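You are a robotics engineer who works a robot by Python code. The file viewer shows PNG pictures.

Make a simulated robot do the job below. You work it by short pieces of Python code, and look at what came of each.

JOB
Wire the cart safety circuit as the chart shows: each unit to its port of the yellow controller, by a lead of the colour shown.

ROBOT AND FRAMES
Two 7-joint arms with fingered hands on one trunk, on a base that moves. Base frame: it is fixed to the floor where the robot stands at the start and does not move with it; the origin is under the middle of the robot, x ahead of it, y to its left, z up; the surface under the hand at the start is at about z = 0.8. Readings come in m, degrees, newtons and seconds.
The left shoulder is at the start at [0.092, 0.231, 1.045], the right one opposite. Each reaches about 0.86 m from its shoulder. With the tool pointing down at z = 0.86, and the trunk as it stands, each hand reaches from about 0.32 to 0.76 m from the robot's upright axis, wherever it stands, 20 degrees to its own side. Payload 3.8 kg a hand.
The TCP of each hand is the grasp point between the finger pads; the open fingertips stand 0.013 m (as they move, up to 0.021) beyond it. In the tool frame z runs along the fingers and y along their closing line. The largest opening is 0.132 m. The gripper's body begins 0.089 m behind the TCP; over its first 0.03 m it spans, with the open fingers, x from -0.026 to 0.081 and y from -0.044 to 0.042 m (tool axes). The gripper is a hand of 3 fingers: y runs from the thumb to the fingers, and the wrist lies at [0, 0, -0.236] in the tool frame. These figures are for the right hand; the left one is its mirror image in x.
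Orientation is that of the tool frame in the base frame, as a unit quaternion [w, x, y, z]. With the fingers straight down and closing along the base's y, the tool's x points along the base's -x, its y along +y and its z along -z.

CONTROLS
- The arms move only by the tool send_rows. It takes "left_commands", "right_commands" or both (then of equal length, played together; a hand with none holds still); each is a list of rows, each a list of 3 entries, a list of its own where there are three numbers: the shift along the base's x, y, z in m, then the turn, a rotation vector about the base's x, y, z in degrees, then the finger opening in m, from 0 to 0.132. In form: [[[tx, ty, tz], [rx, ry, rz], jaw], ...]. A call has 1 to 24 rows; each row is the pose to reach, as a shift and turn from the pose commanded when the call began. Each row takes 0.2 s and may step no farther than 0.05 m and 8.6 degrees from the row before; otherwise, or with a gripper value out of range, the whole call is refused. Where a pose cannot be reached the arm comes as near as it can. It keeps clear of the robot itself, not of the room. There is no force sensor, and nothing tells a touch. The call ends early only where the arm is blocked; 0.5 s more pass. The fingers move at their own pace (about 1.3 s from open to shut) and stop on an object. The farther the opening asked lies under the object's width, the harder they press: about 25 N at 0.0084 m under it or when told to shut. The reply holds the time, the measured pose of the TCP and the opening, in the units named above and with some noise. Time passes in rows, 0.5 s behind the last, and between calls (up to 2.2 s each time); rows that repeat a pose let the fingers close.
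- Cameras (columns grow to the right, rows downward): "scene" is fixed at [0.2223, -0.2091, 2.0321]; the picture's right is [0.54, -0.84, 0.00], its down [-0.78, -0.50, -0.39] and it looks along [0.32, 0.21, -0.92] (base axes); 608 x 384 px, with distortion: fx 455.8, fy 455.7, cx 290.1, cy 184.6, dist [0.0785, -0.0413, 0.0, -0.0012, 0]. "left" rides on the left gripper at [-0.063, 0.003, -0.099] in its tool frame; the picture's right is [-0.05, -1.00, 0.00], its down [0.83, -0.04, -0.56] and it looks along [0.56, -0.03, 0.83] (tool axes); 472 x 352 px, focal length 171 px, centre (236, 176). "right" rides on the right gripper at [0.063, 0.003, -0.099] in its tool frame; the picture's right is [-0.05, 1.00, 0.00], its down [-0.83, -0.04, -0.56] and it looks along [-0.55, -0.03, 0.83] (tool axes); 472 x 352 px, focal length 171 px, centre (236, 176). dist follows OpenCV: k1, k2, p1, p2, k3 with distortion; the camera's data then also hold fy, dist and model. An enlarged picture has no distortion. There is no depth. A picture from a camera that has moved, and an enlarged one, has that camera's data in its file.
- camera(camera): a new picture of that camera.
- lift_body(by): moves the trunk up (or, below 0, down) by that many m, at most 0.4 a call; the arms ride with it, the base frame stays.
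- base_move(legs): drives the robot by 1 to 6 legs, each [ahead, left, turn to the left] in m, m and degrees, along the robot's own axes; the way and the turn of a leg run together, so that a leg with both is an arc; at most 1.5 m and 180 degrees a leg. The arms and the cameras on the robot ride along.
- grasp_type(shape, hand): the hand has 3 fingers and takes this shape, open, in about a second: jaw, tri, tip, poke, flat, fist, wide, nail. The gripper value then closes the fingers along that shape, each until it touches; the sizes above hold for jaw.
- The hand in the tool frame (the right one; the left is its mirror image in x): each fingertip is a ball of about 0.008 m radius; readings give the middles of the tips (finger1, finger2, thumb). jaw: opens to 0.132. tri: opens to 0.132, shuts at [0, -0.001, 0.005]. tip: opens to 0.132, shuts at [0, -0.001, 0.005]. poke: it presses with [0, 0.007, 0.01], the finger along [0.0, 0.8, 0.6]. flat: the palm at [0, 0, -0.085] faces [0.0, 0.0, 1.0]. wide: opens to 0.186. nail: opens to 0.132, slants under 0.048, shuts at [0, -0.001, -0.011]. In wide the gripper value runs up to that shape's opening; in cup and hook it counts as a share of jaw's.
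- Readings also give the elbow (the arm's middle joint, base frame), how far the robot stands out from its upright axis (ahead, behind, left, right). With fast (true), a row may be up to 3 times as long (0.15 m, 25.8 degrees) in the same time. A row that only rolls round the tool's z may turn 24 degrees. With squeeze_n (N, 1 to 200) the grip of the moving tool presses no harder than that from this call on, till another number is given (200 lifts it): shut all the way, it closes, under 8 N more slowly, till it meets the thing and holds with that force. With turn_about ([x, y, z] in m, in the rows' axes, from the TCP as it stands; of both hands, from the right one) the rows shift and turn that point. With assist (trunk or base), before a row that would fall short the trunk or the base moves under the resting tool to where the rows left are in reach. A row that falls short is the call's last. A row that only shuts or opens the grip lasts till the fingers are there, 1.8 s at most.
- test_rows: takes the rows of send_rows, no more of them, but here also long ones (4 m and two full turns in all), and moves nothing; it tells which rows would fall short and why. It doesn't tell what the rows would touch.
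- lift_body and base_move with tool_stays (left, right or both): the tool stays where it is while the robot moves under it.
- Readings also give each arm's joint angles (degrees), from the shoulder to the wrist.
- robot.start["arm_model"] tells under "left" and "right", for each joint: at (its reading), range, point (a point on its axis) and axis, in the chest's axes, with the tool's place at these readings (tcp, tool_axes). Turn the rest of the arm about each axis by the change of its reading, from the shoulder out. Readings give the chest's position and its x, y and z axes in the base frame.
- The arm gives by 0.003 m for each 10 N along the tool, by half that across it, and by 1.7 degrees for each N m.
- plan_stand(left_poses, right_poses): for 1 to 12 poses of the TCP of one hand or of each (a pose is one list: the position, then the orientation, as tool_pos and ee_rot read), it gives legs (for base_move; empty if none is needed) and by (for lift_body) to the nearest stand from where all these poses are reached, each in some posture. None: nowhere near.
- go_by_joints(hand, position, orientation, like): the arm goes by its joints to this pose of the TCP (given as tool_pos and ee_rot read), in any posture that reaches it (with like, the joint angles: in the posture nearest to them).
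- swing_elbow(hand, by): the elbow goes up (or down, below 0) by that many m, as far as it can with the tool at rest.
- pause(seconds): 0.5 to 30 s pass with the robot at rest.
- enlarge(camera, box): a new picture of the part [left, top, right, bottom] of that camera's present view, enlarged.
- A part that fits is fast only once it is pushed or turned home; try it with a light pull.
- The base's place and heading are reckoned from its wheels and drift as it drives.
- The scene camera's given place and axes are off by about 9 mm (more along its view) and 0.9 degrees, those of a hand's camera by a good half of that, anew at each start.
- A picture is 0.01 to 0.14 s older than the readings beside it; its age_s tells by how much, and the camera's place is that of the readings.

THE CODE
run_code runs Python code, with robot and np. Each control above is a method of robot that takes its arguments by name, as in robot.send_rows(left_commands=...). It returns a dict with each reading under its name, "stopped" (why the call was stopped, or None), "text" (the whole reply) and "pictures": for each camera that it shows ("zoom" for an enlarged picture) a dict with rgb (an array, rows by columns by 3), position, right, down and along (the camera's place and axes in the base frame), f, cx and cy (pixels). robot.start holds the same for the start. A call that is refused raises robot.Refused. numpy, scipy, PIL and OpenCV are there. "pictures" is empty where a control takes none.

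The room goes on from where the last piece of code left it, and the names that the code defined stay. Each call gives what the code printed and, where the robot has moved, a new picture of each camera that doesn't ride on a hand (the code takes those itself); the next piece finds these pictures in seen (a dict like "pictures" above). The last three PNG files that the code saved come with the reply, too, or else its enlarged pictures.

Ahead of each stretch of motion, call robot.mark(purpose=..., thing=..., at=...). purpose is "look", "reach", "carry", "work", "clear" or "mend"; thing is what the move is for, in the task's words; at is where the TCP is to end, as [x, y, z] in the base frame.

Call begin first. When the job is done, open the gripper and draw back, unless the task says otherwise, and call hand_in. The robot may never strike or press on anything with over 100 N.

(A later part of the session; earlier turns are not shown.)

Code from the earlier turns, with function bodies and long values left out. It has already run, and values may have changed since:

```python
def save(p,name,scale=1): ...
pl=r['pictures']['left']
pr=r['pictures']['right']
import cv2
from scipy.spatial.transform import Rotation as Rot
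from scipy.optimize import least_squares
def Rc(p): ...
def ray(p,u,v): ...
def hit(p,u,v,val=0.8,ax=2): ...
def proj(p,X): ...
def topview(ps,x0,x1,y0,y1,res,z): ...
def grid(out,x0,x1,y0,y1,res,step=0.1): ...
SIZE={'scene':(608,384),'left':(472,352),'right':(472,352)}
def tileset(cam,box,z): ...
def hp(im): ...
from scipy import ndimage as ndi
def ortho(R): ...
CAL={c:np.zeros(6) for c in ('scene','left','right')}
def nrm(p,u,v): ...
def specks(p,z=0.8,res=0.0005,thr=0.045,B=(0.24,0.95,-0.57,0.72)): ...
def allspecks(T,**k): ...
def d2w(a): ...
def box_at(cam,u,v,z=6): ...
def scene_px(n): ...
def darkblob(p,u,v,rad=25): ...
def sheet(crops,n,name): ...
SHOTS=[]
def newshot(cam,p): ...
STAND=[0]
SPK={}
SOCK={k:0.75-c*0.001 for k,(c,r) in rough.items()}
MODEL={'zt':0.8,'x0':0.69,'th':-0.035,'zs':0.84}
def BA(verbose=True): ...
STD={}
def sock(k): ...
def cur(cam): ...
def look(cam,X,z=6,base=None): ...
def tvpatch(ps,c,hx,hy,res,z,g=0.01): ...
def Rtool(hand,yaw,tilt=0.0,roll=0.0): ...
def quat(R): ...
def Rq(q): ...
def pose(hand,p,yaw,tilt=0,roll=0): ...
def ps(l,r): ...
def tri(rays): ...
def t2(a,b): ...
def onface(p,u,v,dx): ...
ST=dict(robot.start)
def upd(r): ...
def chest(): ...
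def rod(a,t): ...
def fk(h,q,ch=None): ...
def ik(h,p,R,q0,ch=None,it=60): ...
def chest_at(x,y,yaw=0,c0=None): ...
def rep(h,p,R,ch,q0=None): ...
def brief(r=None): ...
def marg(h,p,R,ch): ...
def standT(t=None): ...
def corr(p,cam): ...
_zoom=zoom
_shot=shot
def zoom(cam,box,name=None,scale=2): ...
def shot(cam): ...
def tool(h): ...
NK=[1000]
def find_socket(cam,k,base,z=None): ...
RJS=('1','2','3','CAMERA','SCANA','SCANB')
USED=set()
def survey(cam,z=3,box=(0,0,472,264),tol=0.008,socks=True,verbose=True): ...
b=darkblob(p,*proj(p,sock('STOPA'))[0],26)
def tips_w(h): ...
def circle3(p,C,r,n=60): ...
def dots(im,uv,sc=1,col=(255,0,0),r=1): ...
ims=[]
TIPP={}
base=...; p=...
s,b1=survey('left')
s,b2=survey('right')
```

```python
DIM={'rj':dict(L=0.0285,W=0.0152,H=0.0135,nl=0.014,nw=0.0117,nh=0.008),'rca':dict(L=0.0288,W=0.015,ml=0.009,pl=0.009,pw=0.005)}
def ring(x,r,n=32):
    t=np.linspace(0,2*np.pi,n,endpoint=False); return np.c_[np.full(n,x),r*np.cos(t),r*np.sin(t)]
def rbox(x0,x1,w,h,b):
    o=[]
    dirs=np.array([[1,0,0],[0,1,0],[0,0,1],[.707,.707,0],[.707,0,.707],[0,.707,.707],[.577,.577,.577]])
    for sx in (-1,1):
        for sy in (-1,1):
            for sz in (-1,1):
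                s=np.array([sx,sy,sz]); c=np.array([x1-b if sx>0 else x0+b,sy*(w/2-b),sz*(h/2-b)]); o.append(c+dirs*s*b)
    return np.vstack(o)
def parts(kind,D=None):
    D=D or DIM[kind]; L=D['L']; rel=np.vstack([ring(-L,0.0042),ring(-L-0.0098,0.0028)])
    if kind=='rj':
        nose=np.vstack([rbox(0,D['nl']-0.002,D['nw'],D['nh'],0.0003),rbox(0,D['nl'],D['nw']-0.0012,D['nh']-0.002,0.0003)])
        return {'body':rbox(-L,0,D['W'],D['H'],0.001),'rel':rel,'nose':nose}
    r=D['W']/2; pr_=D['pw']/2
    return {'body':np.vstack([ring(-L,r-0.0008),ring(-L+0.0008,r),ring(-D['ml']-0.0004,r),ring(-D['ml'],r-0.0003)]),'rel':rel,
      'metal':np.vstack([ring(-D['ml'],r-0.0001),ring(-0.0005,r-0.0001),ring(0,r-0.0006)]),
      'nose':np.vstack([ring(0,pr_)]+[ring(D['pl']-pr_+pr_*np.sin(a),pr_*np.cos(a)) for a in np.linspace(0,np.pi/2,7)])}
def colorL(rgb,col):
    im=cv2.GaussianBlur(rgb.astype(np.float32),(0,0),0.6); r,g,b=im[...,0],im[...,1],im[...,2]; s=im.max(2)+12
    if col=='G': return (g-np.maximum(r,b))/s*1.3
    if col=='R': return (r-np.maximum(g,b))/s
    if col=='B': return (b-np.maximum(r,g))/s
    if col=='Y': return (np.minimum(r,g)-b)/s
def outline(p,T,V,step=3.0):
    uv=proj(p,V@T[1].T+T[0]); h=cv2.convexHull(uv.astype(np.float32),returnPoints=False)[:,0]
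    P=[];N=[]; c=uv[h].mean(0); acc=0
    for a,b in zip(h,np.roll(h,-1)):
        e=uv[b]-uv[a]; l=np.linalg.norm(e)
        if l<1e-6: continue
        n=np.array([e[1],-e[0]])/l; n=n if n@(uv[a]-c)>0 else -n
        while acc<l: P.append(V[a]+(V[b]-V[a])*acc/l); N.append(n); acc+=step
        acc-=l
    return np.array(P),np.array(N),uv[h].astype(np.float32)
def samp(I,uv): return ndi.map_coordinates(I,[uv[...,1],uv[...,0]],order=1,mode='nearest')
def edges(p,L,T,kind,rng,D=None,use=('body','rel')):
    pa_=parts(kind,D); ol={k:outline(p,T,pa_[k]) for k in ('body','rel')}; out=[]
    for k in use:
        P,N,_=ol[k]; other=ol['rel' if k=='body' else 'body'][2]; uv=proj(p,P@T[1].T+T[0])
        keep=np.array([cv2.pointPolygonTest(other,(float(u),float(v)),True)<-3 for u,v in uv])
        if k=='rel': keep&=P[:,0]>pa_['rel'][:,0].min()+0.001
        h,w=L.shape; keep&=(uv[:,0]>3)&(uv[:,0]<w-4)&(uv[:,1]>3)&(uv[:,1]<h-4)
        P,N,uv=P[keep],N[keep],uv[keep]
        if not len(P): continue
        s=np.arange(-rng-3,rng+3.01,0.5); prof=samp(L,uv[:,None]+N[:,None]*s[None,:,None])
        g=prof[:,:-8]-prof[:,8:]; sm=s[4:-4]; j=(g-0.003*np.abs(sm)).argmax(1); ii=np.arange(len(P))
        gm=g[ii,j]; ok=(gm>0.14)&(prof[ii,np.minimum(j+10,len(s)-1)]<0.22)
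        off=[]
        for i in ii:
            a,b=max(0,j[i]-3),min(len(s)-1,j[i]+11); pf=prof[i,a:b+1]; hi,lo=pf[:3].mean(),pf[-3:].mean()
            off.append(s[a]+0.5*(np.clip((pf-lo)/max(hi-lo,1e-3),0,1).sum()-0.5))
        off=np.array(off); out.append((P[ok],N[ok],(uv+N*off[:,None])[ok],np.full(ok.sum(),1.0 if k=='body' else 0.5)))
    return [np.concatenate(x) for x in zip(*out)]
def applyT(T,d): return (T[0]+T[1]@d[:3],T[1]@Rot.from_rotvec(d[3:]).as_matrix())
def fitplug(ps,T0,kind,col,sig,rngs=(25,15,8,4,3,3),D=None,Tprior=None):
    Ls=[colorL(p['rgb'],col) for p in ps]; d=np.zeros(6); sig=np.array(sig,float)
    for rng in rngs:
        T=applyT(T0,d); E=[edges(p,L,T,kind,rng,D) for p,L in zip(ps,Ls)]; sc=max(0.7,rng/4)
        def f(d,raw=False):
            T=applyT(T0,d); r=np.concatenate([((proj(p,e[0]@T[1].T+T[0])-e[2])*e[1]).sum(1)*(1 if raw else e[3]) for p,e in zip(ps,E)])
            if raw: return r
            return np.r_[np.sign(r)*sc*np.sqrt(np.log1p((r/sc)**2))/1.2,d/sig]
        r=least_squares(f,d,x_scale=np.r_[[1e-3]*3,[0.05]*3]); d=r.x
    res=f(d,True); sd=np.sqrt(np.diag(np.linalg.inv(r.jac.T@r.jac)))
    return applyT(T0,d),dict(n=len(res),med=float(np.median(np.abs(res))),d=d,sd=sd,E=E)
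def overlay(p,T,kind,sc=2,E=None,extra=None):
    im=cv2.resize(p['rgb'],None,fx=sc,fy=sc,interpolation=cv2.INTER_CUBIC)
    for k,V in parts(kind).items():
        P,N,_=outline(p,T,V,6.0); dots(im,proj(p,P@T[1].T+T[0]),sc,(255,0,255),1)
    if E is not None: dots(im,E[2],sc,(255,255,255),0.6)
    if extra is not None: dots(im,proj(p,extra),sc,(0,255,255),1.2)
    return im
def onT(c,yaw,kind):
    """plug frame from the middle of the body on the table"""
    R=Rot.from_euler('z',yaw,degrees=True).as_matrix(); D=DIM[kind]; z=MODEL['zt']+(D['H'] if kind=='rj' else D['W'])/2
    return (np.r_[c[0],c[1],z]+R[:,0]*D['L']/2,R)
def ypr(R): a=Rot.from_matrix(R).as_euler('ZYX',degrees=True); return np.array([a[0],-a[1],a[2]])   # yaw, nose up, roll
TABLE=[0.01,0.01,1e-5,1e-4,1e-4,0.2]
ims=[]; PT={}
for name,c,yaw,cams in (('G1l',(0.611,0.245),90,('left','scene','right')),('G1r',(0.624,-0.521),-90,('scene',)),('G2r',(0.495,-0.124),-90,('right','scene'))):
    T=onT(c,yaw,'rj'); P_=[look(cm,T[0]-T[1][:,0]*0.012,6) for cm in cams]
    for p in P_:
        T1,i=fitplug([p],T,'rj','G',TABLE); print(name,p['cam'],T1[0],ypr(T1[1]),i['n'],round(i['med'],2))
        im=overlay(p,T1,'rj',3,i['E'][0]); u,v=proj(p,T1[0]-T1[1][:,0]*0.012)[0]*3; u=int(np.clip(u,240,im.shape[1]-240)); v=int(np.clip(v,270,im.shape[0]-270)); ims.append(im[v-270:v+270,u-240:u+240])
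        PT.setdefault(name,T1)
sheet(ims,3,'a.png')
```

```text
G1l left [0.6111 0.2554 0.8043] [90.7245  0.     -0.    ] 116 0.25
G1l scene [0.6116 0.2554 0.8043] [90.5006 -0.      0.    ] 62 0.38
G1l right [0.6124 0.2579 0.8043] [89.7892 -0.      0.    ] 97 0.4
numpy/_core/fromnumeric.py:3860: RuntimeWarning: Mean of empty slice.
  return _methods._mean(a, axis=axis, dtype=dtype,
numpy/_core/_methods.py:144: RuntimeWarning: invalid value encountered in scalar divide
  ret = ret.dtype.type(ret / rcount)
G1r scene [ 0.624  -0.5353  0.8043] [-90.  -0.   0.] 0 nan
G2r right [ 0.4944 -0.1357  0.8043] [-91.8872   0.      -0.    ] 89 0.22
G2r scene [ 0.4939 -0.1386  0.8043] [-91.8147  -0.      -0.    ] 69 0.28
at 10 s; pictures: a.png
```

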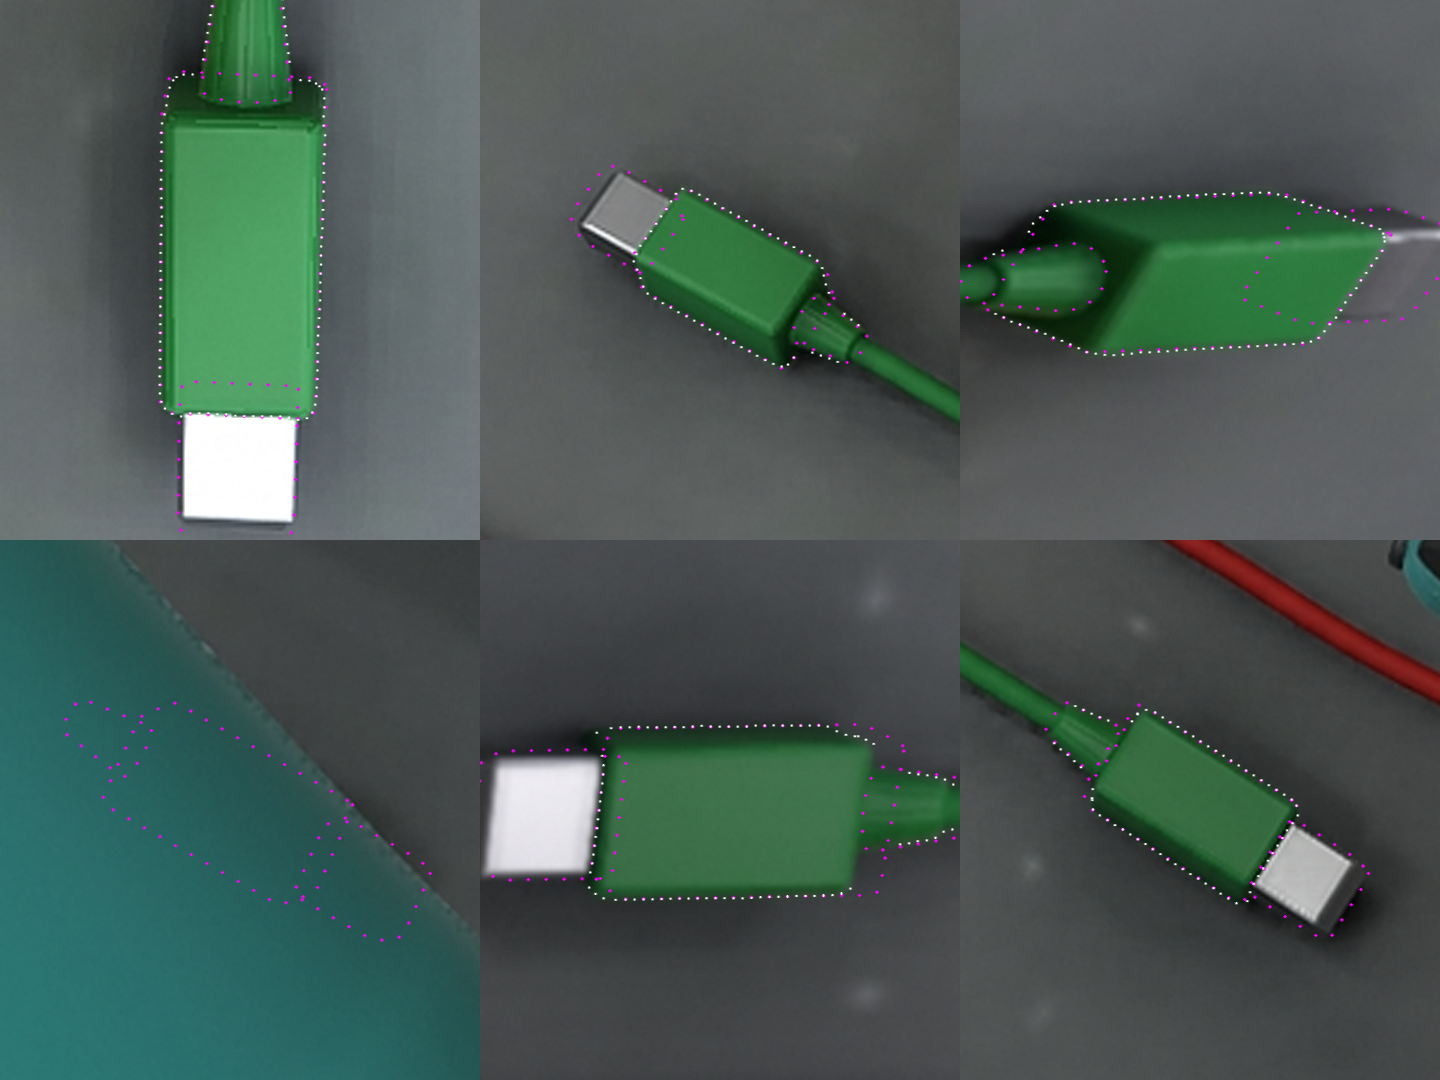

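```python
def fitdims(items,kind,keys,it=4):
    # items: (picture,T,col)
    for _ in range(it):
        data=[]
        for n,(p,T,col) in enumerate(items):
            T,i=fitplug([p],T,kind,col,TABLE,rngs=(8,5,4)); items[n]=(p,T,col)
            E=edges(p,colorL(p['rgb'],col),T,kind,8,use=('body',)); data.append(E)
        D=DIM[kind]; Hh=D.get('H',D['W'])
        def f(x):
            out=[]; sL,sW,sH=x[:3] if kind=='rj' else (x[0],x[1],x[1])
            for n,((p,T,col),E) in enumerate(zip(items,data)):
                P=E[0].copy()
                if kind=='rj': P[:,0]*=sL
                else: P[:,0]=-D['ml']+(P[:,0]+D['ml'])*sL
                P[:,1]*=sW; P[:,2]=P[:,2]*sH+(sH-1)*Hh/2
                d=x[3+3*n:6+3*n]; T2=applyT(T,np.array([d[0],d[1],0,0,0,d[2]]))
                out.append(((proj(p,P@T2[1].T+T2[0])-E[2])*E[1]).sum(1))
            return np.r_[np.concatenate(out),(x[2]-1)*0.1]
        r=least_squares(f,np.r_[1,1,1,np.zeros(3*len(items))],loss='soft_l1',f_scale=0.7,x_scale=np.r_[[0.05]*3,[1e-3,1e-3,0.03]*len(items)]); x=r.x
        if kind=='rj': D['L']*=x[0]; D['W']*=x[1]; D['H']*=x[2]
        else: D['L']=D['ml']+(D['L']-D['ml'])*x[0]; D['W']*=x[1]
        print(D,np.median(np.abs(r.fun)))
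    return items
DIM['rj']['L']=0.0272
items=[]
for c,yaw,cams in (((0.611,0.243),90,('left','scene','right')),((0.494,-0.124),-92,('right','scene'))):
    T=onT(c,yaw,'rj')
    for cm in cams:
        p=look(cm,T[0]-T[1][:,0]*0.012,6); items.append((p,fitplug([p],T,'rj','G',TABLE)[0],'G'))
items=fitdims(items,'rj',None)
items2=[]
DIM['rca'].update(L=0.0282,ml=0.0088,W=0.0146)
for c,yaw,col,cams in (((0.551,0.333),88,'R',('left','scene')),((0.449,0.277),88,'B',('left','scene')),((0.372,0.257),88,'Y',('left','scene')),((0.52,-0.435),-92,'R',('right',))):
    T=onT(c,yaw,'rca')
    for cm in cams:
        p=look(cm,T[0]-T[1][:,0]*0.012,6); items2.append((p,fitplug([p],T,'rca',col,TABLE)[0],col))
items2=fitdims(items2,'rca',None)
def crop(p,T,kind,sc=3,w=240,h=240,E=None,extra=None,at=-0.01):
    im=overlay(p,T,kind,sc,E,extra); u,v=proj(p,T[0]+T[1][:,0]*at)[0]*sc; u=int(np.clip(u,w,im.shape[1]-w)); v=int(np.clip(v,h,im.shape[0]-h)); return im[v-h:v+h,u-w:u+w]
sheet([crop(p,T,'rj',h=300,w=260) for p,T,c in items],3,'a.png'); sheet([crop(p,T,'rca',w=200) for p,T,c in items2],4,'b.png')
for p,T,c in items+items2: print(p['cam'],c,T[0],ypr(T[1]))
```

```text
{'L': np.float64(0.027168635930711706), 'W': np.float64(0.015122554964457424), 'H': np.float64(0.014494256711405496), 'nl': 0.014, 'nw': 0.0117, 'nh': 0.008} 0.21472080030536878
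{'L': np.float64(0.02722055891838733), 'W': np.float64(0.015125603178438859), 'H': np.float64(0.01451021458821343), 'nl': 0.014, 'nw': 0.0117, 'nh': 0.008} 0.19880151645409075
{'L': np.float64(0.027116248804772664), 'W': np.float64(0.015125868979605488), 'H': np.float64(0.014526992575305498), 'nl': 0.014, 'nw': 0.0117, 'nh': 0.008} 0.20430470041904158
{'L': np.float64(0.027223060445907485), 'W': np.float64(0.01512346627458099), 'H': np.float64(0.01450663089703875), 'nl': 0.014, 'nw': 0.0117, 'nh': 0.008} 0.19857858109466453
{'L': np.float64(0.027977766460388458), 'W': np.float64(0.015044192155736822), 'ml': 0.0088, 'pl': 0.009, 'pw': 0.005} 0.17115370987829925
{'L': np.float64(0.027979344093530374), 'W': np.float64(0.01504366552874528), 'ml': 0.0088, 'pl': 0.009, 'pw': 0.005} 0.15237299322963188
{'L': np.float64(0.02797962865830616), 'W': np.float64(0.015043512382068597), 'ml': 0.0088, 'pl': 0.009, 'pw': 0.005} 0.15205026637437036
{'L': np.float64(0.02797964377006836), 'W': np.float64(0.015043469602330651), 'ml': 0.0088, 'pl': 0.009, 'pw': 0.005} 0.15235419071542394
left G [0.6111 0.2551 0.8043] [90.7779 -0.0001 -0.0001]
scene G [0.6115 0.255  0.8043] [90.8922 -0.      0.0001]
right G [0.6122 0.2572 0.8043] [90.8661  0.0001 -0.0001]
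right G [ 0.4944 -0.1357  0.8043] [-91.869   -0.       0.0001]
scene G [ 0.4939 -0.1385  0.8043] [-91.897   -0.      -0.0001]
left R [0.5532 0.3442 0.8048] [87.5529  0.     -0.    ]
scene R [0.5534 0.3437 0.8048] [87.5349  0.      0.    ]
left B [0.4525 0.2886 0.8048] [86.8552 -0.     -0.    ]
scene B [0.453  0.2881 0.8048] [86.6674 -0.      0.    ]
left Y [0.3762 0.2676 0.8048] [87.8532 -0.      0.    ]
scene Y [0.377  0.2672 0.8048] [87.8215 -0.      0.    ]
right R [ 0.5203 -0.4452  0.8048] [-92.4606   0.       0.    ]
at 10 s; pictures: a.png, b.png
```

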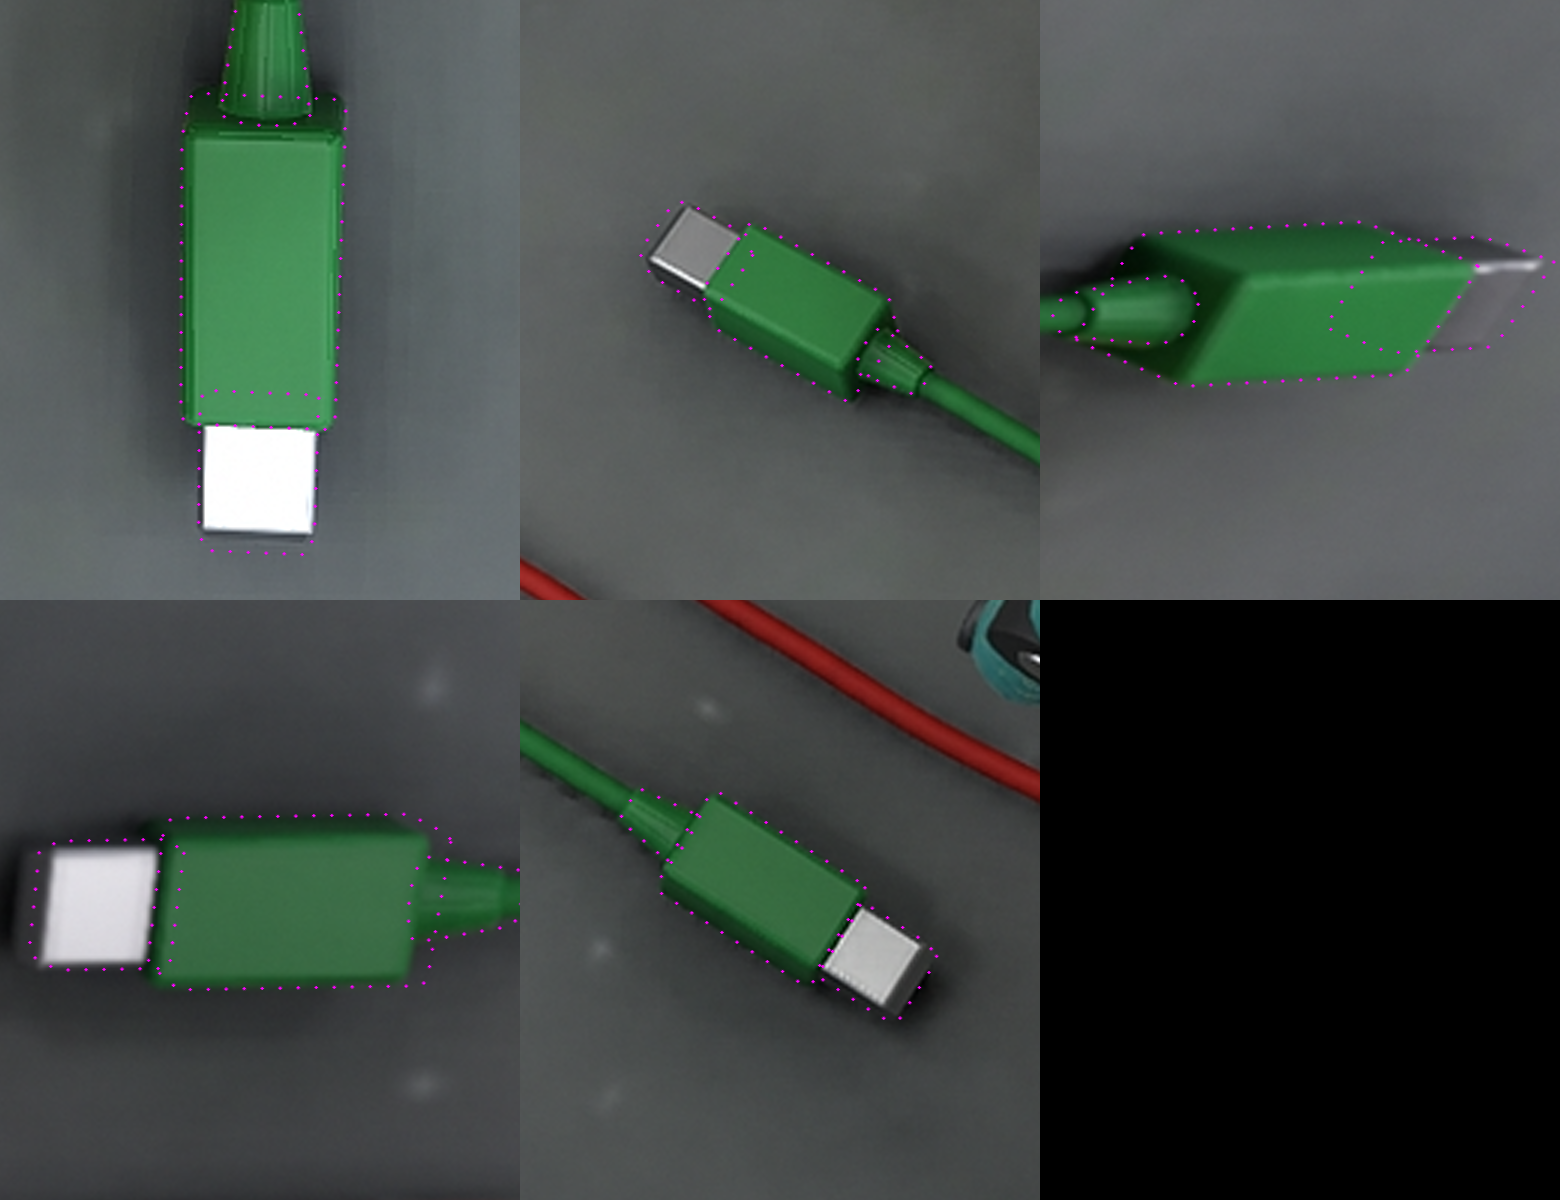

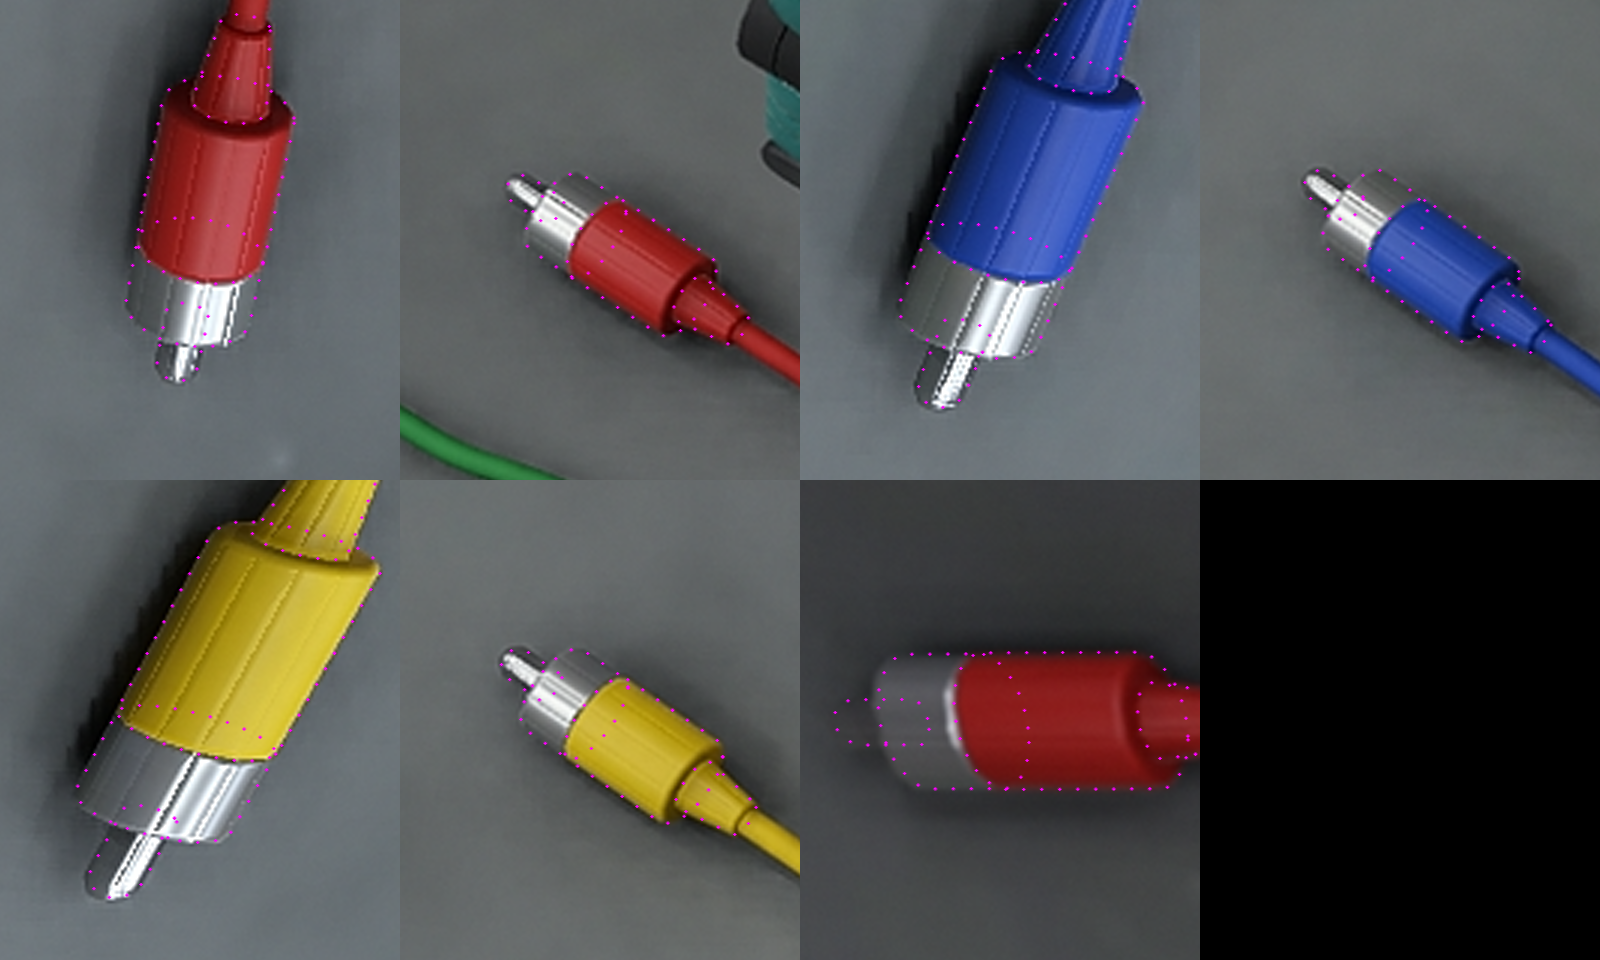

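```python
DIM['rj'].update(L=0.0271,W=0.0151,H=0.0145,nl=0.0133); DIM['rca'].update(L=0.028,W=0.01504)
robot.mark(purpose='reach',thing='plugs of the green lead',at=[0.623,-0.518,0.80])
r=upd(robot.grasp_type(shape='tip',hand='right')); print(r['text'])
save(shot('right'),'a.png',2)
```

```text
clock: 10.9
left_tool_pos: [0.6039, 0.2282, 1.0201]
left_ee_rot: [-0.031, 0.706, 0.707, 0.029]
left_opening: 0.1321
left_shape: jaw
left_fingertips: [[-0.0124, 0.0737, 0.0049], [0.0124, 0.0742, 0.0048], [0.0003, -0.075, 0.0033]]
left_joint angles: [111.7, 72.5, -84.5, 94.9, 102.8, -92.0, 45.7]
left_elbow: [0.3781, 0.3988, 1.2581]
right_tool_pos: [0.4929, -0.2271, 1.058]
right_ee_rot: [0.0, 0.0, 1.0, 0.0]
right_opening: 0.132
right_shape: tip
right_fingertips: [[0.0119, 0.0746, 0.0049], [-0.012, 0.0736, 0.0056], [0.0001, -0.075, 0.0036]]
right_joint angles: [107.1, 71.7, -64.4, 117.3, 109.5, -97.6, -17.9]
right_elbow: [0.3752, -0.4992, 1.244]
trunk travel left (down, up): [-0.445, 0.036]
robot x, y, heading: [0.0952, -0.0473, 0.2]
stands out: [0.593, 0.28, 0.523, 0.512]
chest position: [0.1051, -0.0505, 1.1494]
chest axes: [[0.9606, 0.0006, -0.2779], [-0.0007, 1.0, 0.0], [0.2779, 0.0002, 0.9606]]
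at 11 s; pictures: scene, a.png
```

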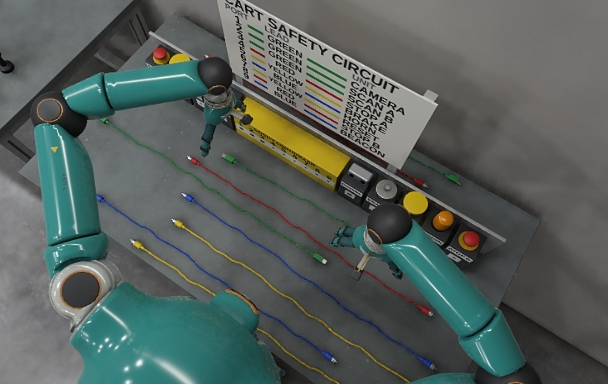

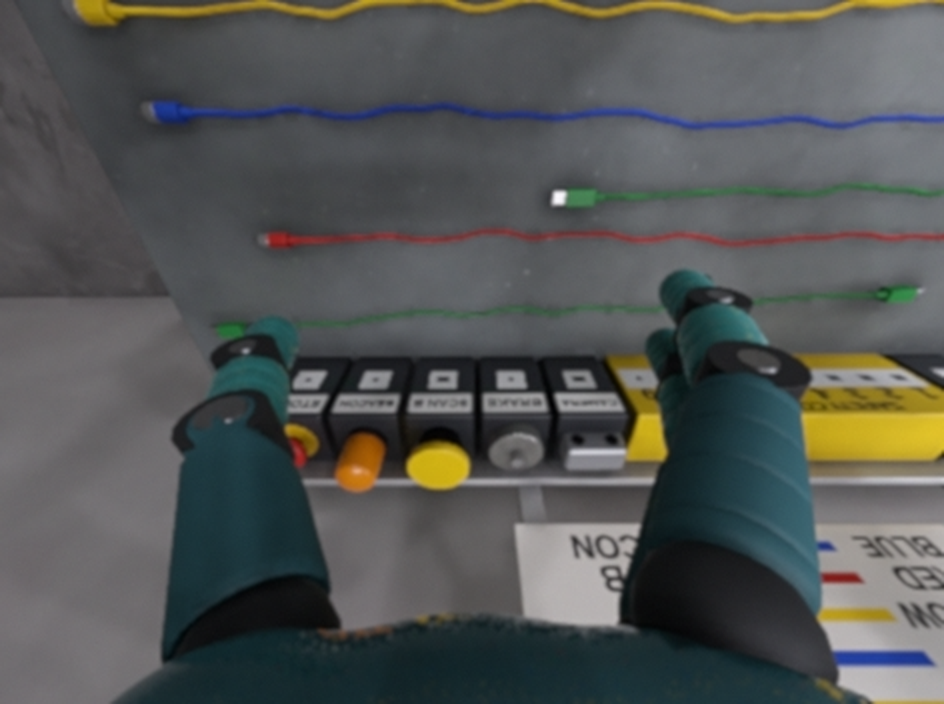

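```python
MS={'left':[],'right':[]}
def addms(h,cp,rd):
    R=Rq(rd[h+'_ee_rot']); MS[h].append((R.T@(np.array(cp['position'])-np.array(rd[h+'_tool_pos'])),Rot.from_matrix(R.T@ortho(Rc(cp)).T)))
addms('left',pl,robot.start); addms('right',pr,robot.start)
addms('left',{'position':SHOTS[3]['t'],'right':SHOTS[3]['R'][0],'down':SHOTS[3]['R'][1],'along':SHOTS[3]['R'][2]},{'left_tool_pos':[0.5108,0.2754,1.0197],'left_ee_rot':[-0.031,0.707,0.706,0.029]})
CAMP={}
def sync(hands=('left','right'),rec=True):
    for h in hands:
        CAMP[h]=shot(h)
        if rec: addms(h,CAMP[h],ST)
sync()
print(CAMP['left']['position'],SHOTS[4]['t'],CAMP['right']['position'],SHOTS[5]['t'])
for h in MS:
    for a,b in MS[h]: print(h,a,np.round(b.as_euler('ZYX',degrees=True),2))
```

```text
[0.606  0.1554 1.1129] [0.6055 0.1561 1.1148] [ 0.4295 -0.2263  1.1593] [ 0.4311 -0.2254  1.1604]
left [-0.0629  0.0038 -0.0988] [-93.13  -0.1  -33.8 ]
left [-0.0619  0.0028 -0.1003] [-92.97  -0.13 -33.71]
left [-0.0647  0.0017 -0.0986] [-92.78  -0.1  -33.72]
right [ 0.0641  0.0018 -0.0995] [ 93.06   0.02 -33.7 ]
right [ 0.0634  0.0008 -0.1013] [ 92.86   0.01 -33.71]
at 11 s; pictures: none, as the robot has not moved
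```

```python
for h,j,ks in (('left',4,('1','3','RESET')),('right',5,('9','BRAKE','STOPB'))):
    base=cur(h)
    for k in ks:
        f=find_socket(h,k,base); dist=np.linalg.norm(sock(k)-base['position'])
        print(h,k,'shift in picture, mm:',(f[0]-SHOTS[j]['obs'][k][0])*dist*1e3,'off px',round(f[3][0],1))
    print(np.degrees(Rot.from_matrix(ortho(Rc(base['raw']))@SHOTS[j]['R'].T).as_rotvec()), base['raw']['position']-SHOTS[j]['t'])
```

```text
left 1 shift in picture, mm: [0.7036 0.5583] off px 5.1
left 3 shift in picture, mm: [0.8164 0.5796] off px 6.3
left RESET shift in picture, mm: [0.6693 0.5471] off px 4.5
[ 0.0129 -0.0501 -0.1108] [ 0.0005 -0.0007 -0.0019]
right 9 shift in picture, mm: [ 0.7317 -0.3463] off px 5.8
right BRAKE shift in picture, mm: [ 0.3428 -0.3062] off px 5.4
right STOPB shift in picture, mm: [-0.0967 -0.2983] off px 5.1
[-0.0445  0.0364  0.0614] [-0.0016 -0.0009 -0.0011]
at 11 s; pictures: 250_zoom.png, 251_zoom.png, 252_zoom.png
```

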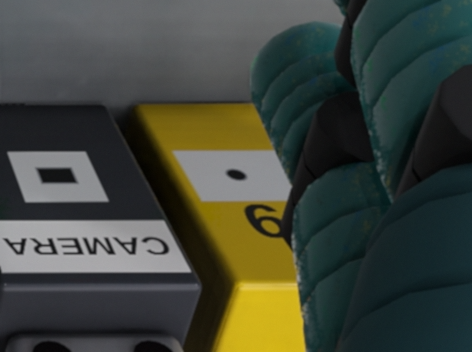

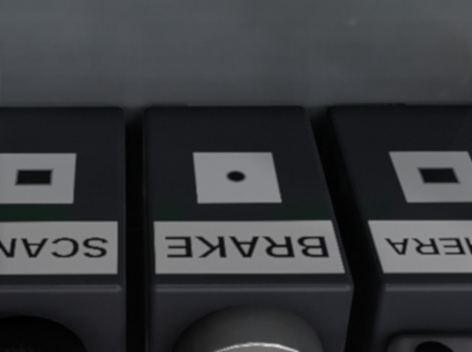

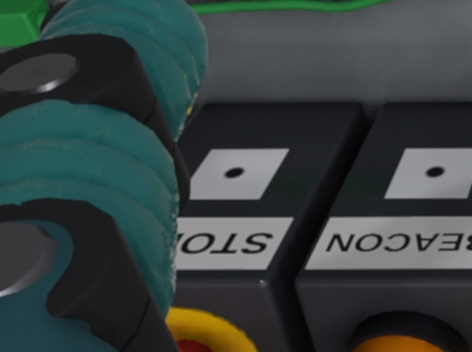

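```python
import inspect
SHOTSIG=[0.0008]*3+[0.0012]*3
def BA(verbose=True,last=8):
    cams=['scene','left','right']; cnt={}
    for s in SHOTS:
        for k in s['obs']: cnt[k]=cnt.get(k,0)+1
    ks=[k for k in SPK if cnt.get(k,0)>=2]; so=[k for k in SOCK if cnt.get(k,0)>=1]
    ns=len(SHOTS); stands=sorted({s['stand'] for s in SHOTS}-{0})
    x0=np.r_[np.concatenate([CAL[c] for c in cams]),[MODEL[k] for k in ('zt','x0','th','zs')],np.concatenate([SPK[k] for k in ks]),[SOCK[k] for k in so],np.concatenate([s.get('d',np.zeros(6)) for s in SHOTS]),np.concatenate([STD.get(t,np.zeros(3)) for t in stands]+[np.zeros(0)])]
    i1=22; i2=i1+2*len(ks); i3=i2+len(so); i4=i3+6*ns
    idx={k:i for i,k in enumerate(ks+so)}; O=[]
    for s in SHOTS:
        kk=[k for k in s['obs'] if k in idx]
        O.append((kk,np.array([idx[k] for k in kk],int),np.array([s['obs'][k][0] for k in kk]).reshape(-1,2),np.array([s['obs'][k][1] for k in kk])))
    def f(x,split=False):
        zt,xx,th,zs_=x[18:22]; sy=x[i2:i3]
        P=np.vstack([np.c_[x[i1:i2].reshape(-1,2),np.full(len(ks),zt)],np.c_[xx-np.tan(th)*sy,sy,np.full(len(so),zs_)]]); out=[]
        for j,s in enumerate(SHOTS):
            c=cams.index(s['cam']); d=x[6*c:6*c+6]+x[i3+6*j:i3+6*j+6]
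            R=cv2.Rodrigues(d[3:])[0]@s['R']; t=s['t']+s['R'].T@d[:3]
            if s['stand']!=0:
                e=x[i4+3*stands.index(s['stand']):][:3]; Rz=rod([0,0,1],e[2]); t=Rz@t+[e[0],e[1],0]; R=R@Rz.T
            kk,ii,n,sg=O[j]; C=(P[ii]-t)@R.T; out.append((C[:,:2]/C[:,2:]-n)/sg[:,None]*1.6)
        if split: return out
        out=[(e*np.sqrt(4*np.log1p((e**2).sum(1)/4)/np.maximum((e**2).sum(1),1e-12))[:,None]).ravel() for e in out]
        out.append(x[:18]/np.r_[[0.005,0.005,0.009],[0.009]*3,([0.003]*3+[0.0055]*3)*2])
        out.append(x[i3:i4]/np.concatenate([[1e-5]*6 if s['cam']=='scene' else SHOTSIG for s in SHOTS]))
        out.append(x[i4:]/0.02); out.append([(zt-ZT[0])/ZT[1]])
        return np.concatenate(out)
    r=least_squares(f,x0,x_scale=1e-3,max_nfev=12); x=r.x
    sd=np.sqrt(np.diag(np.linalg.inv(r.jac.T@r.jac)))
    for i,c in enumerate(cams): CAL[c]=x[6*i:6*i+6].copy()
    for i,k in enumerate(('zt','x0','th','zs')): MODEL[k]=float(x[18+i])
    for i,k in enumerate(ks): SPK[k]=x[i1+2*i:i1+2*i+2].copy()
    for i,k in enumerate(so): SOCK[k]=x[i2+i]
    for j,s in enumerate(SHOTS): s['d']=x[i3+6*j:i3+6*j+6].copy()
    for j,t in enumerate(stands): STD[t]=x[i4+3*j:i4+3*j+3].copy()
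    for s in SHOTS:
        for k,(n,_) in s['obs'].items():
            if k in SPK and k not in idx:
                d=CAL[s['cam']]+s['d']; R=Rot.from_rotvec(d[3:]).as_matrix()@s['R']; t=s['t']+s['R'].T@d[:3]; Rz,o=standT(s['stand']); t=Rz@t+o; v=Rz@R.T@np.r_[n,1]; SPK[k]=(t+v*(MODEL['zt']-t[2])/v[2])[:2]
    if verbose:
        for i,c in enumerate(cams): print(c,'mm',np.round(CAL[c][:3]*1e3,2),'deg',np.round(np.degrees(CAL[c][3:]),2),'sd',np.round(sd[6*i:6*i+3]*1e3,2),np.round(np.degrees(sd[6*i+3:6*i+6]),2))
        print({k:round(v,4) for k,v in MODEL.items()},'sd',sd[18:22],STD)
        for j,e in enumerate(f(x,True)):
            if len(e) and j>=ns-last: print(j,SHOTS[j]['cam'],len(e),'med %.2f max %.1f'%(np.median(np.hypot(*e.T)),np.hypot(*e.T).max()),np.round(SHOTS[j]['d'][:3]*1e3,2),np.round(np.degrees(SHOTS[j]['d'][3:]),2))
ZT=[0.80,0.004]
BA()
def mount(h):
    a=np.array([m[0] for m in MS[h]]); nom=np.array([-0.063 if h=='left' else 0.063,0.003,-0.099])
    return (a.sum(0)+nom*14)/(len(a)+14),Rot.concatenate([m[1] for m in MS[h]]).mean().as_matrix()
def tool_from_cam(h,p):
    m,M=mount(h); R=ortho(Rc(p)).T@M.T; Rz,o=standT(p.get('stand')); return Rz@(np.array(p['position'])-R@m)+o,Rz@R
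def measured(h):
    a=tool(h); b=tool_from_cam(h,CAMP[h]); return (a[0]+b[0])/2,ortho(a[1]+b[1])
EST={h:measured(h) for h in ('left','right')}; JAW={'left':0.132,'right':0.132}
def dense(start,wps,rad):
    P=[start]+list(wps); out=[]
    for a,b in zip(P[:-1],P[1:]):
        rv=Rot.from_matrix(b[1]@a[1].T).as_rotvec(); n=max(2,int(np.linalg.norm(b[0]-a[0])/0.001),int(np.degrees(np.linalg.norm(rv))/0.2))
        for t in np.arange(n)/n: out.append((a[0]+(b[0]-a[0])*t,Rot.from_rotvec(rv*t)*Rot.from_matrix(a[1]),a[2]+(b[2]-a[2])*t))
    out.append((P[-1][0],Rot.from_matrix(P[-1][1]),P[-1][2]))
    X=np.array([o[0] for o in out]); V=np.array([(o[1]*Rot.from_matrix(start[1]).inv()).as_rotvec() for o in out]); J=np.array([o[2] for o in out])
    A=np.c_[X-start[0],np.degrees(V),J]; k=int(rad/0.001)
    if k>1 and len(P)>2:
        k=min(k,len(A)//2-1)
        if k>1:
            Ap=np.vstack([2*A[0]-A[k:0:-1],A,2*A[-1]-A[-2:-k-2:-1]]); w=np.hanning(2*k+1); w/=w.sum()
            A=np.stack([np.convolve(Ap[:,i],w,'valid') for i in range(7)],1)
    return A
def plan(paths,v=0.04,w=7.5,rad=0.03,nmin=1,ease=True):
    D={}; N=nmin
    for h,wps in paths.items():
        A=dense((EST[h][0],EST[h][1],JAW[h]),wps,rad); rv=Rot.from_rotvec(np.radians(A[:,3:6]))
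        c=np.r_[0,np.cumsum(np.maximum(np.maximum(np.linalg.norm(np.diff(A[:,:3],axis=0),axis=1)/v,np.degrees((rv[1:]*rv[:-1].inv()).magnitude())/w),1e-7))]
        D[h]=(A,c); N=max(N,int(np.ceil(c[-1]+(2 if ease and c[-1]>1.5 else 0))))
    vel=np.ones(N)
    if ease and N>=5: vel[0]=0.4; vel[1]=0.8; vel[-3:]=np.minimum(vel[-3:],[0.9,0.6,0.3])
    s=np.cumsum(vel)/vel.sum(); Rz,_=standT(); rows={}
    for h,(A,c) in D.items():
        Q=np.stack([np.interp(s*c[-1],c,A[:,i]) for i in range(7)],1)
        rows[h+'_commands']=[[(Rz.T@q[:3]).tolist(),(Rz.T@q[3:6]).tolist(),float(np.clip(q[6],0,0.132))] for q in Q]
    return rows
def go(paths,test=True,hold=0,dry=False,quiet=False,**kw):
    ex={k:kw.pop(k) for k in ('squeeze_n','assist') if k in kw}
    rows=plan(paths,**kw)
    for k in rows: rows[k]+=[rows[k][-1]]*hold
    n=len(next(iter(rows.values())))
    if test or dry:
        t=robot.test_rows(**rows); 
        if dry or not quiet: print(n,'rows; test:',t['text'])
        if dry: return rows
        if not TESTOK(t): raise RuntimeError('test failed: '+t['text'])
    r=upd(robot.send_rows(**rows,**ex)); sync()
    for h in ('left','right'):
        m=measured(h)
        if h in paths: 
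            tg=paths[h][-1]; JAW[h]=tg[2]; EST[h]=(tg[0].copy(),tg[1].copy())
        e=m[0]-EST[h][0]; er=np.degrees(Rot.from_matrix(m[1]@EST[h][1].T).as_rotvec())
        if not quiet or np.abs(e).max()>0.003: print(h,'at',m[0],'err mm',np.round(e*1e3,1),'deg',np.round(er,2),'open',ST[h+'_opening'],ST[h+'_fingertips'])
    if r['stopped']: print('STOPPED',r['stopped'])
    return r
def graspT(h,T,back,up,tilt=5,tipz=0.007,side=0.0):
    """tool pose whose thumb tip line lies 'back' behind the plug's front face, tip middles 'up' over the table"""
    yaw=ypr(T[1])[0]; R=Rtool(h,yaw,tilt); ax=np.array([np.cos(np.radians(yaw)),np.sin(np.radians(yaw)),0])
    c=T[0]-ax*back+np.array([-ax[1],ax[0],0])*side; c[2]=MODEL['zt']+up
    return c-R[:,2]*tipz,R
TG={'left':fitplug([look('left',np.array([0.611,0.243,0.805]))],onT((0.611,0.243),90.8,'rj'),'rj','G',TABLE)[0],'right':onT((0.622,-0.522),-90,'rj')}
print(TG['left'][0])
gl=graspT('left',TG['left'],0.018,0.04); gr=graspT('right',TG['right'],0.021,0.04)
paths={'left':[(gl[0]+[-0.005,0,0.07],gl[1],0.03),(gl[0],gl[1],0.03)],'right':[(gr[0]+[-0.02,0.02,0.085],gr[1],0.03),(gr[0],gr[1],0.03)]}
rows=go(paths,dry=True)
```

```text
scene mm [-5.78 -3.07  9.96] deg [ 1.17 -0.54 -1.14] sd [1.95 1.63 4.55] [0.05 0.08 0.16]
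left mm [ 0.08 -4.77 -2.87] deg [ 0.3  -0.3   0.18] sd [0.77 1.26 1.58] [0.04 0.11 0.14]
right mm [ 0.37  2.66 -1.92] deg [-0.43  0.09  0.29] sd [1.95 1.63 1.84] [0.06 0.1  0.15]
{'zt': 0.7969, 'x0': 0.6854, 'th': -0.0416, 'zs': 0.8492} sd [0.0023 0.0013 0.003  0.0022] {1: array([-0.0002,  0.0006, -0.0013])}
0 scene 81 med 0.42 max 2.1 [-0. -0.  0.] [ 0. -0. -0.]
1 left 49 med 0.37 max 5.4 [-0.12  0.3  -0.51] [ 0.    0.03 -0.04]
2 right 44 med 0.32 max 3.2 [-0.12  0.47 -0.25] [ 0.02 -0.06  0.02]
3 left 34 med 0.40 max 1.0 [ 0.28 -0.17 -0.03] [ 0.01 -0.01  0.01]
4 left 45 med 0.38 max 1.4 [-0.15 -0.47  0.33] [ 0.   -0.04  0.04]
5 right 36 med 0.44 max 1.8 [ 0.14 -0.28  0.12] [-0.04  0.06 -0.01]
[0.6107 0.2543 0.8041]
17 rows; test: every row is in reach
left fingertips at the last pose, as now bent (base frame): [[0.684, 0.224, 0.838], [0.684, 0.248, 0.84], [0.535, 0.233, 0.84]]
right fingertips at the last pose, as now bent (base frame): [[0.698, -0.502, 0.838], [0.698, -0.526, 0.84], [0.549, -0.514, 0.84]]
at 11 s; pictures: scene, 254_zoom.png
```

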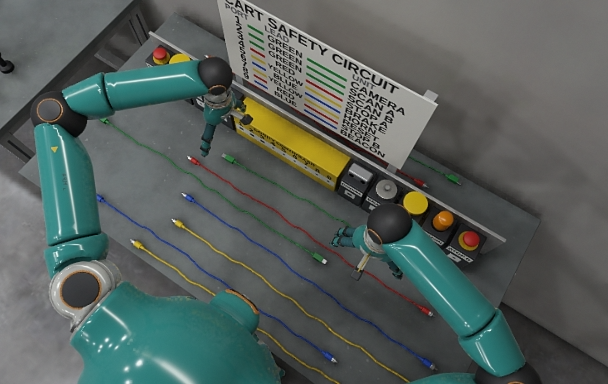

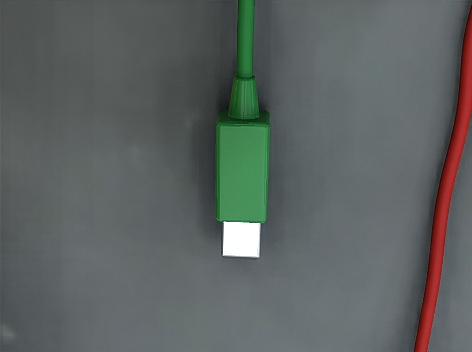

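```python
def TESTOK(t): return t['text'].startswith('every row is in reach')
robot.mark(purpose='reach',thing='both plugs of the green lead',at=gr[0].tolist())
r=go(paths,test=False); brief()
s,b1=survey('left',z=2); s,b2=survey('right',z=2); BA(last=2)
save(b1,'a.png',2); save(b2,'b.png',2)
```

```text
left at [0.61   0.2333 0.8449] err mm [-0.9 -2.4  1. ] deg [-0.14  0.13  0.1 ] open 0.0305 [[-0.0121, 0.0229, 0.0052], [0.0123, 0.0224, 0.0055], [0.0, -0.0241, 0.0042]]
right at [ 0.6211 -0.5154  0.8449] err mm [-0.9 -1.4  1.1] deg [ 0.    0.09 -0.28] open 0.0284 [[0.0128, 0.0225, 0.0063], [-0.0124, 0.0225, 0.007], [0.0001, -0.0241, 0.0044]]
left [0.6099 0.2331 0.8444] open 0.0305 q [ 95  66 -90  93  91 -74  48] elbow [0.4  0.39 1.18]
right [ 0.6228 -0.515   0.8437] open 0.0284 q [ 82  78 -79  76  92 -75  18] elbow [ 0.34 -0.55  1.16]
base [0.0952, -0.0473, 0.2] chest [0.1041, -0.05, 1.1507] [0.9614, 0.0006, -0.2752] trunk [-0.445, 0.036] t 14.8 stopped None
left specks 18 matched 13 offset [ 0.0012 -0.0006]
  2 area 124 off 1.2 px True
  3 area 129 off 2.6 px True
  STOPA area 35 off 4.3 px True
right specks 4 matched 3 offset [0.0052 0.0003]
scene mm [-6.9  -3.42 11.65] deg [ 1.21 -0.57 -1.25] sd [1.24 1.47 2.02] [0.05 0.05 0.08]
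left mm [ 0.48 -4.63 -3.15] deg [ 0.32 -0.23  0.08] sd [0.69 1.24 1.52] [0.04 0.06 0.07]
right mm [ 1.18  1.76 -2.39] deg [-0.47  0.13  0.2 ] sd [0.66 1.19 1.55] [0.05 0.07 0.08]
{'zt': 0.7982, 'x0': 0.6842, 'th': -0.0436, 'zs': 0.8504} sd [0.0019 0.0007 0.0015 0.0019] {1: array([-0.0002,  0.001 , -0.0017])}
6 left 16 med 0.67 max 8.1 [-0.43 -0.13  0.31] [ 0.03  0.03 -0.03]
7 right 3 med 0.20 max 0.5 [-0.09 -0.99  0.8 ] [-0.05 -0.03 -0.01]
at 15 s; pictures: scene, a.png, b.png
```

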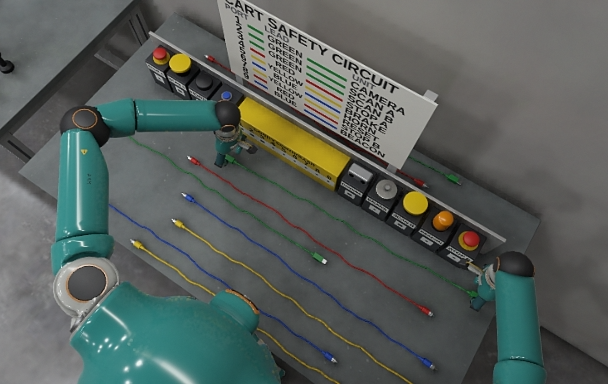

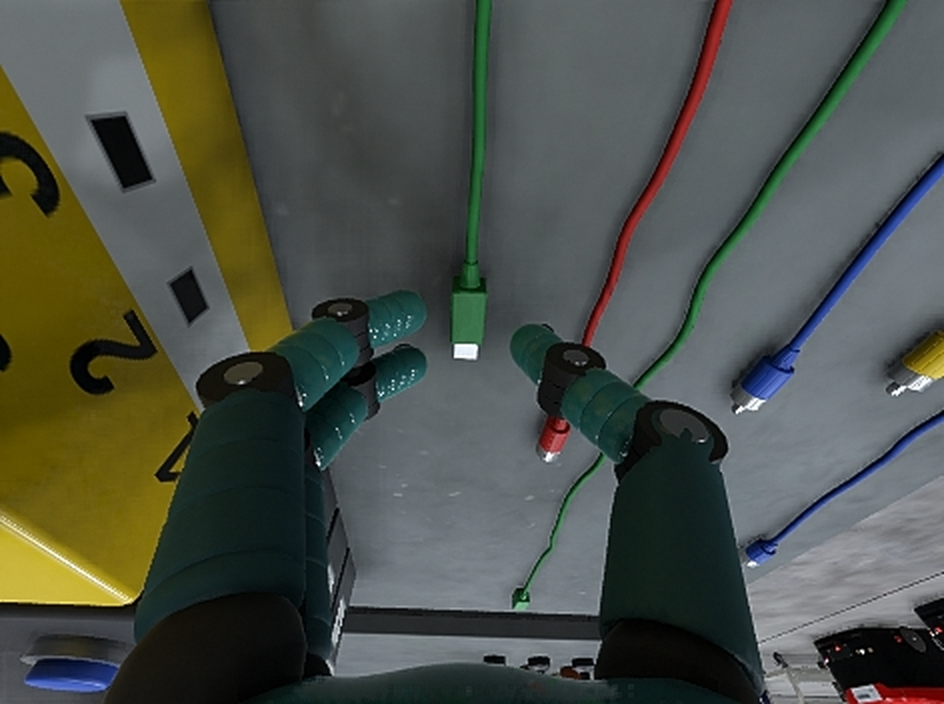

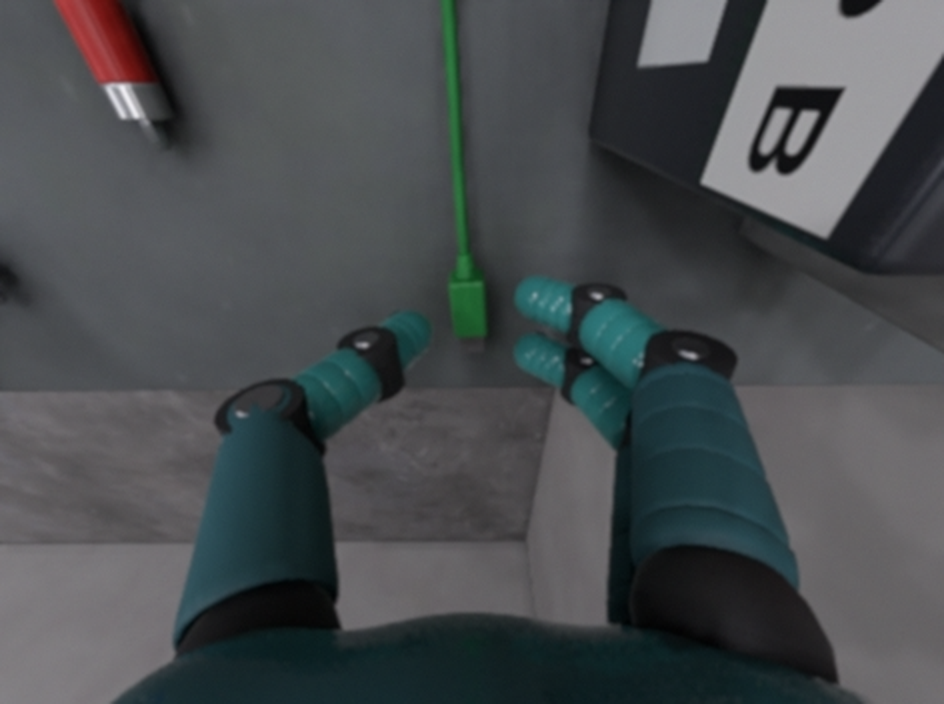

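```python
def camT(h):
    """corrected camera in the tool frame, as a picture-like dict maker"""
    m,M=mount(h); d=CAL[h]; R=Rot.from_rotvec(d[3:]).as_matrix()@M.T; return m+M@d[:3],R
def intool(p,h):
    t,R=camT(h); q=dict(p); q['position']=t; q['right'],q['down'],q['along']=R; return q
ims=[]; FP={}
for h,bx in (('left',[85,120,225,224]),('left',[245,140,385,244]),('right',[245,115,385,219]),('right',[90,135,230,239])):
    p=intool(zoom(h,bx),h); FP[len(ims)]=p; im=cv2.resize(np.clip(p['rgb']*1.4,0,255).astype(np.uint8),None,fx=1.7,fy=1.7,interpolation=cv2.INTER_CUBIC)
    for C in np.array(ST[h+'_fingertips']): dots(im,circle3(p,C,0.008),1.7)
    ims.append(im)
sheet(ims,2,'a.png')
```

```text
at 15 s; pictures: a.png
```

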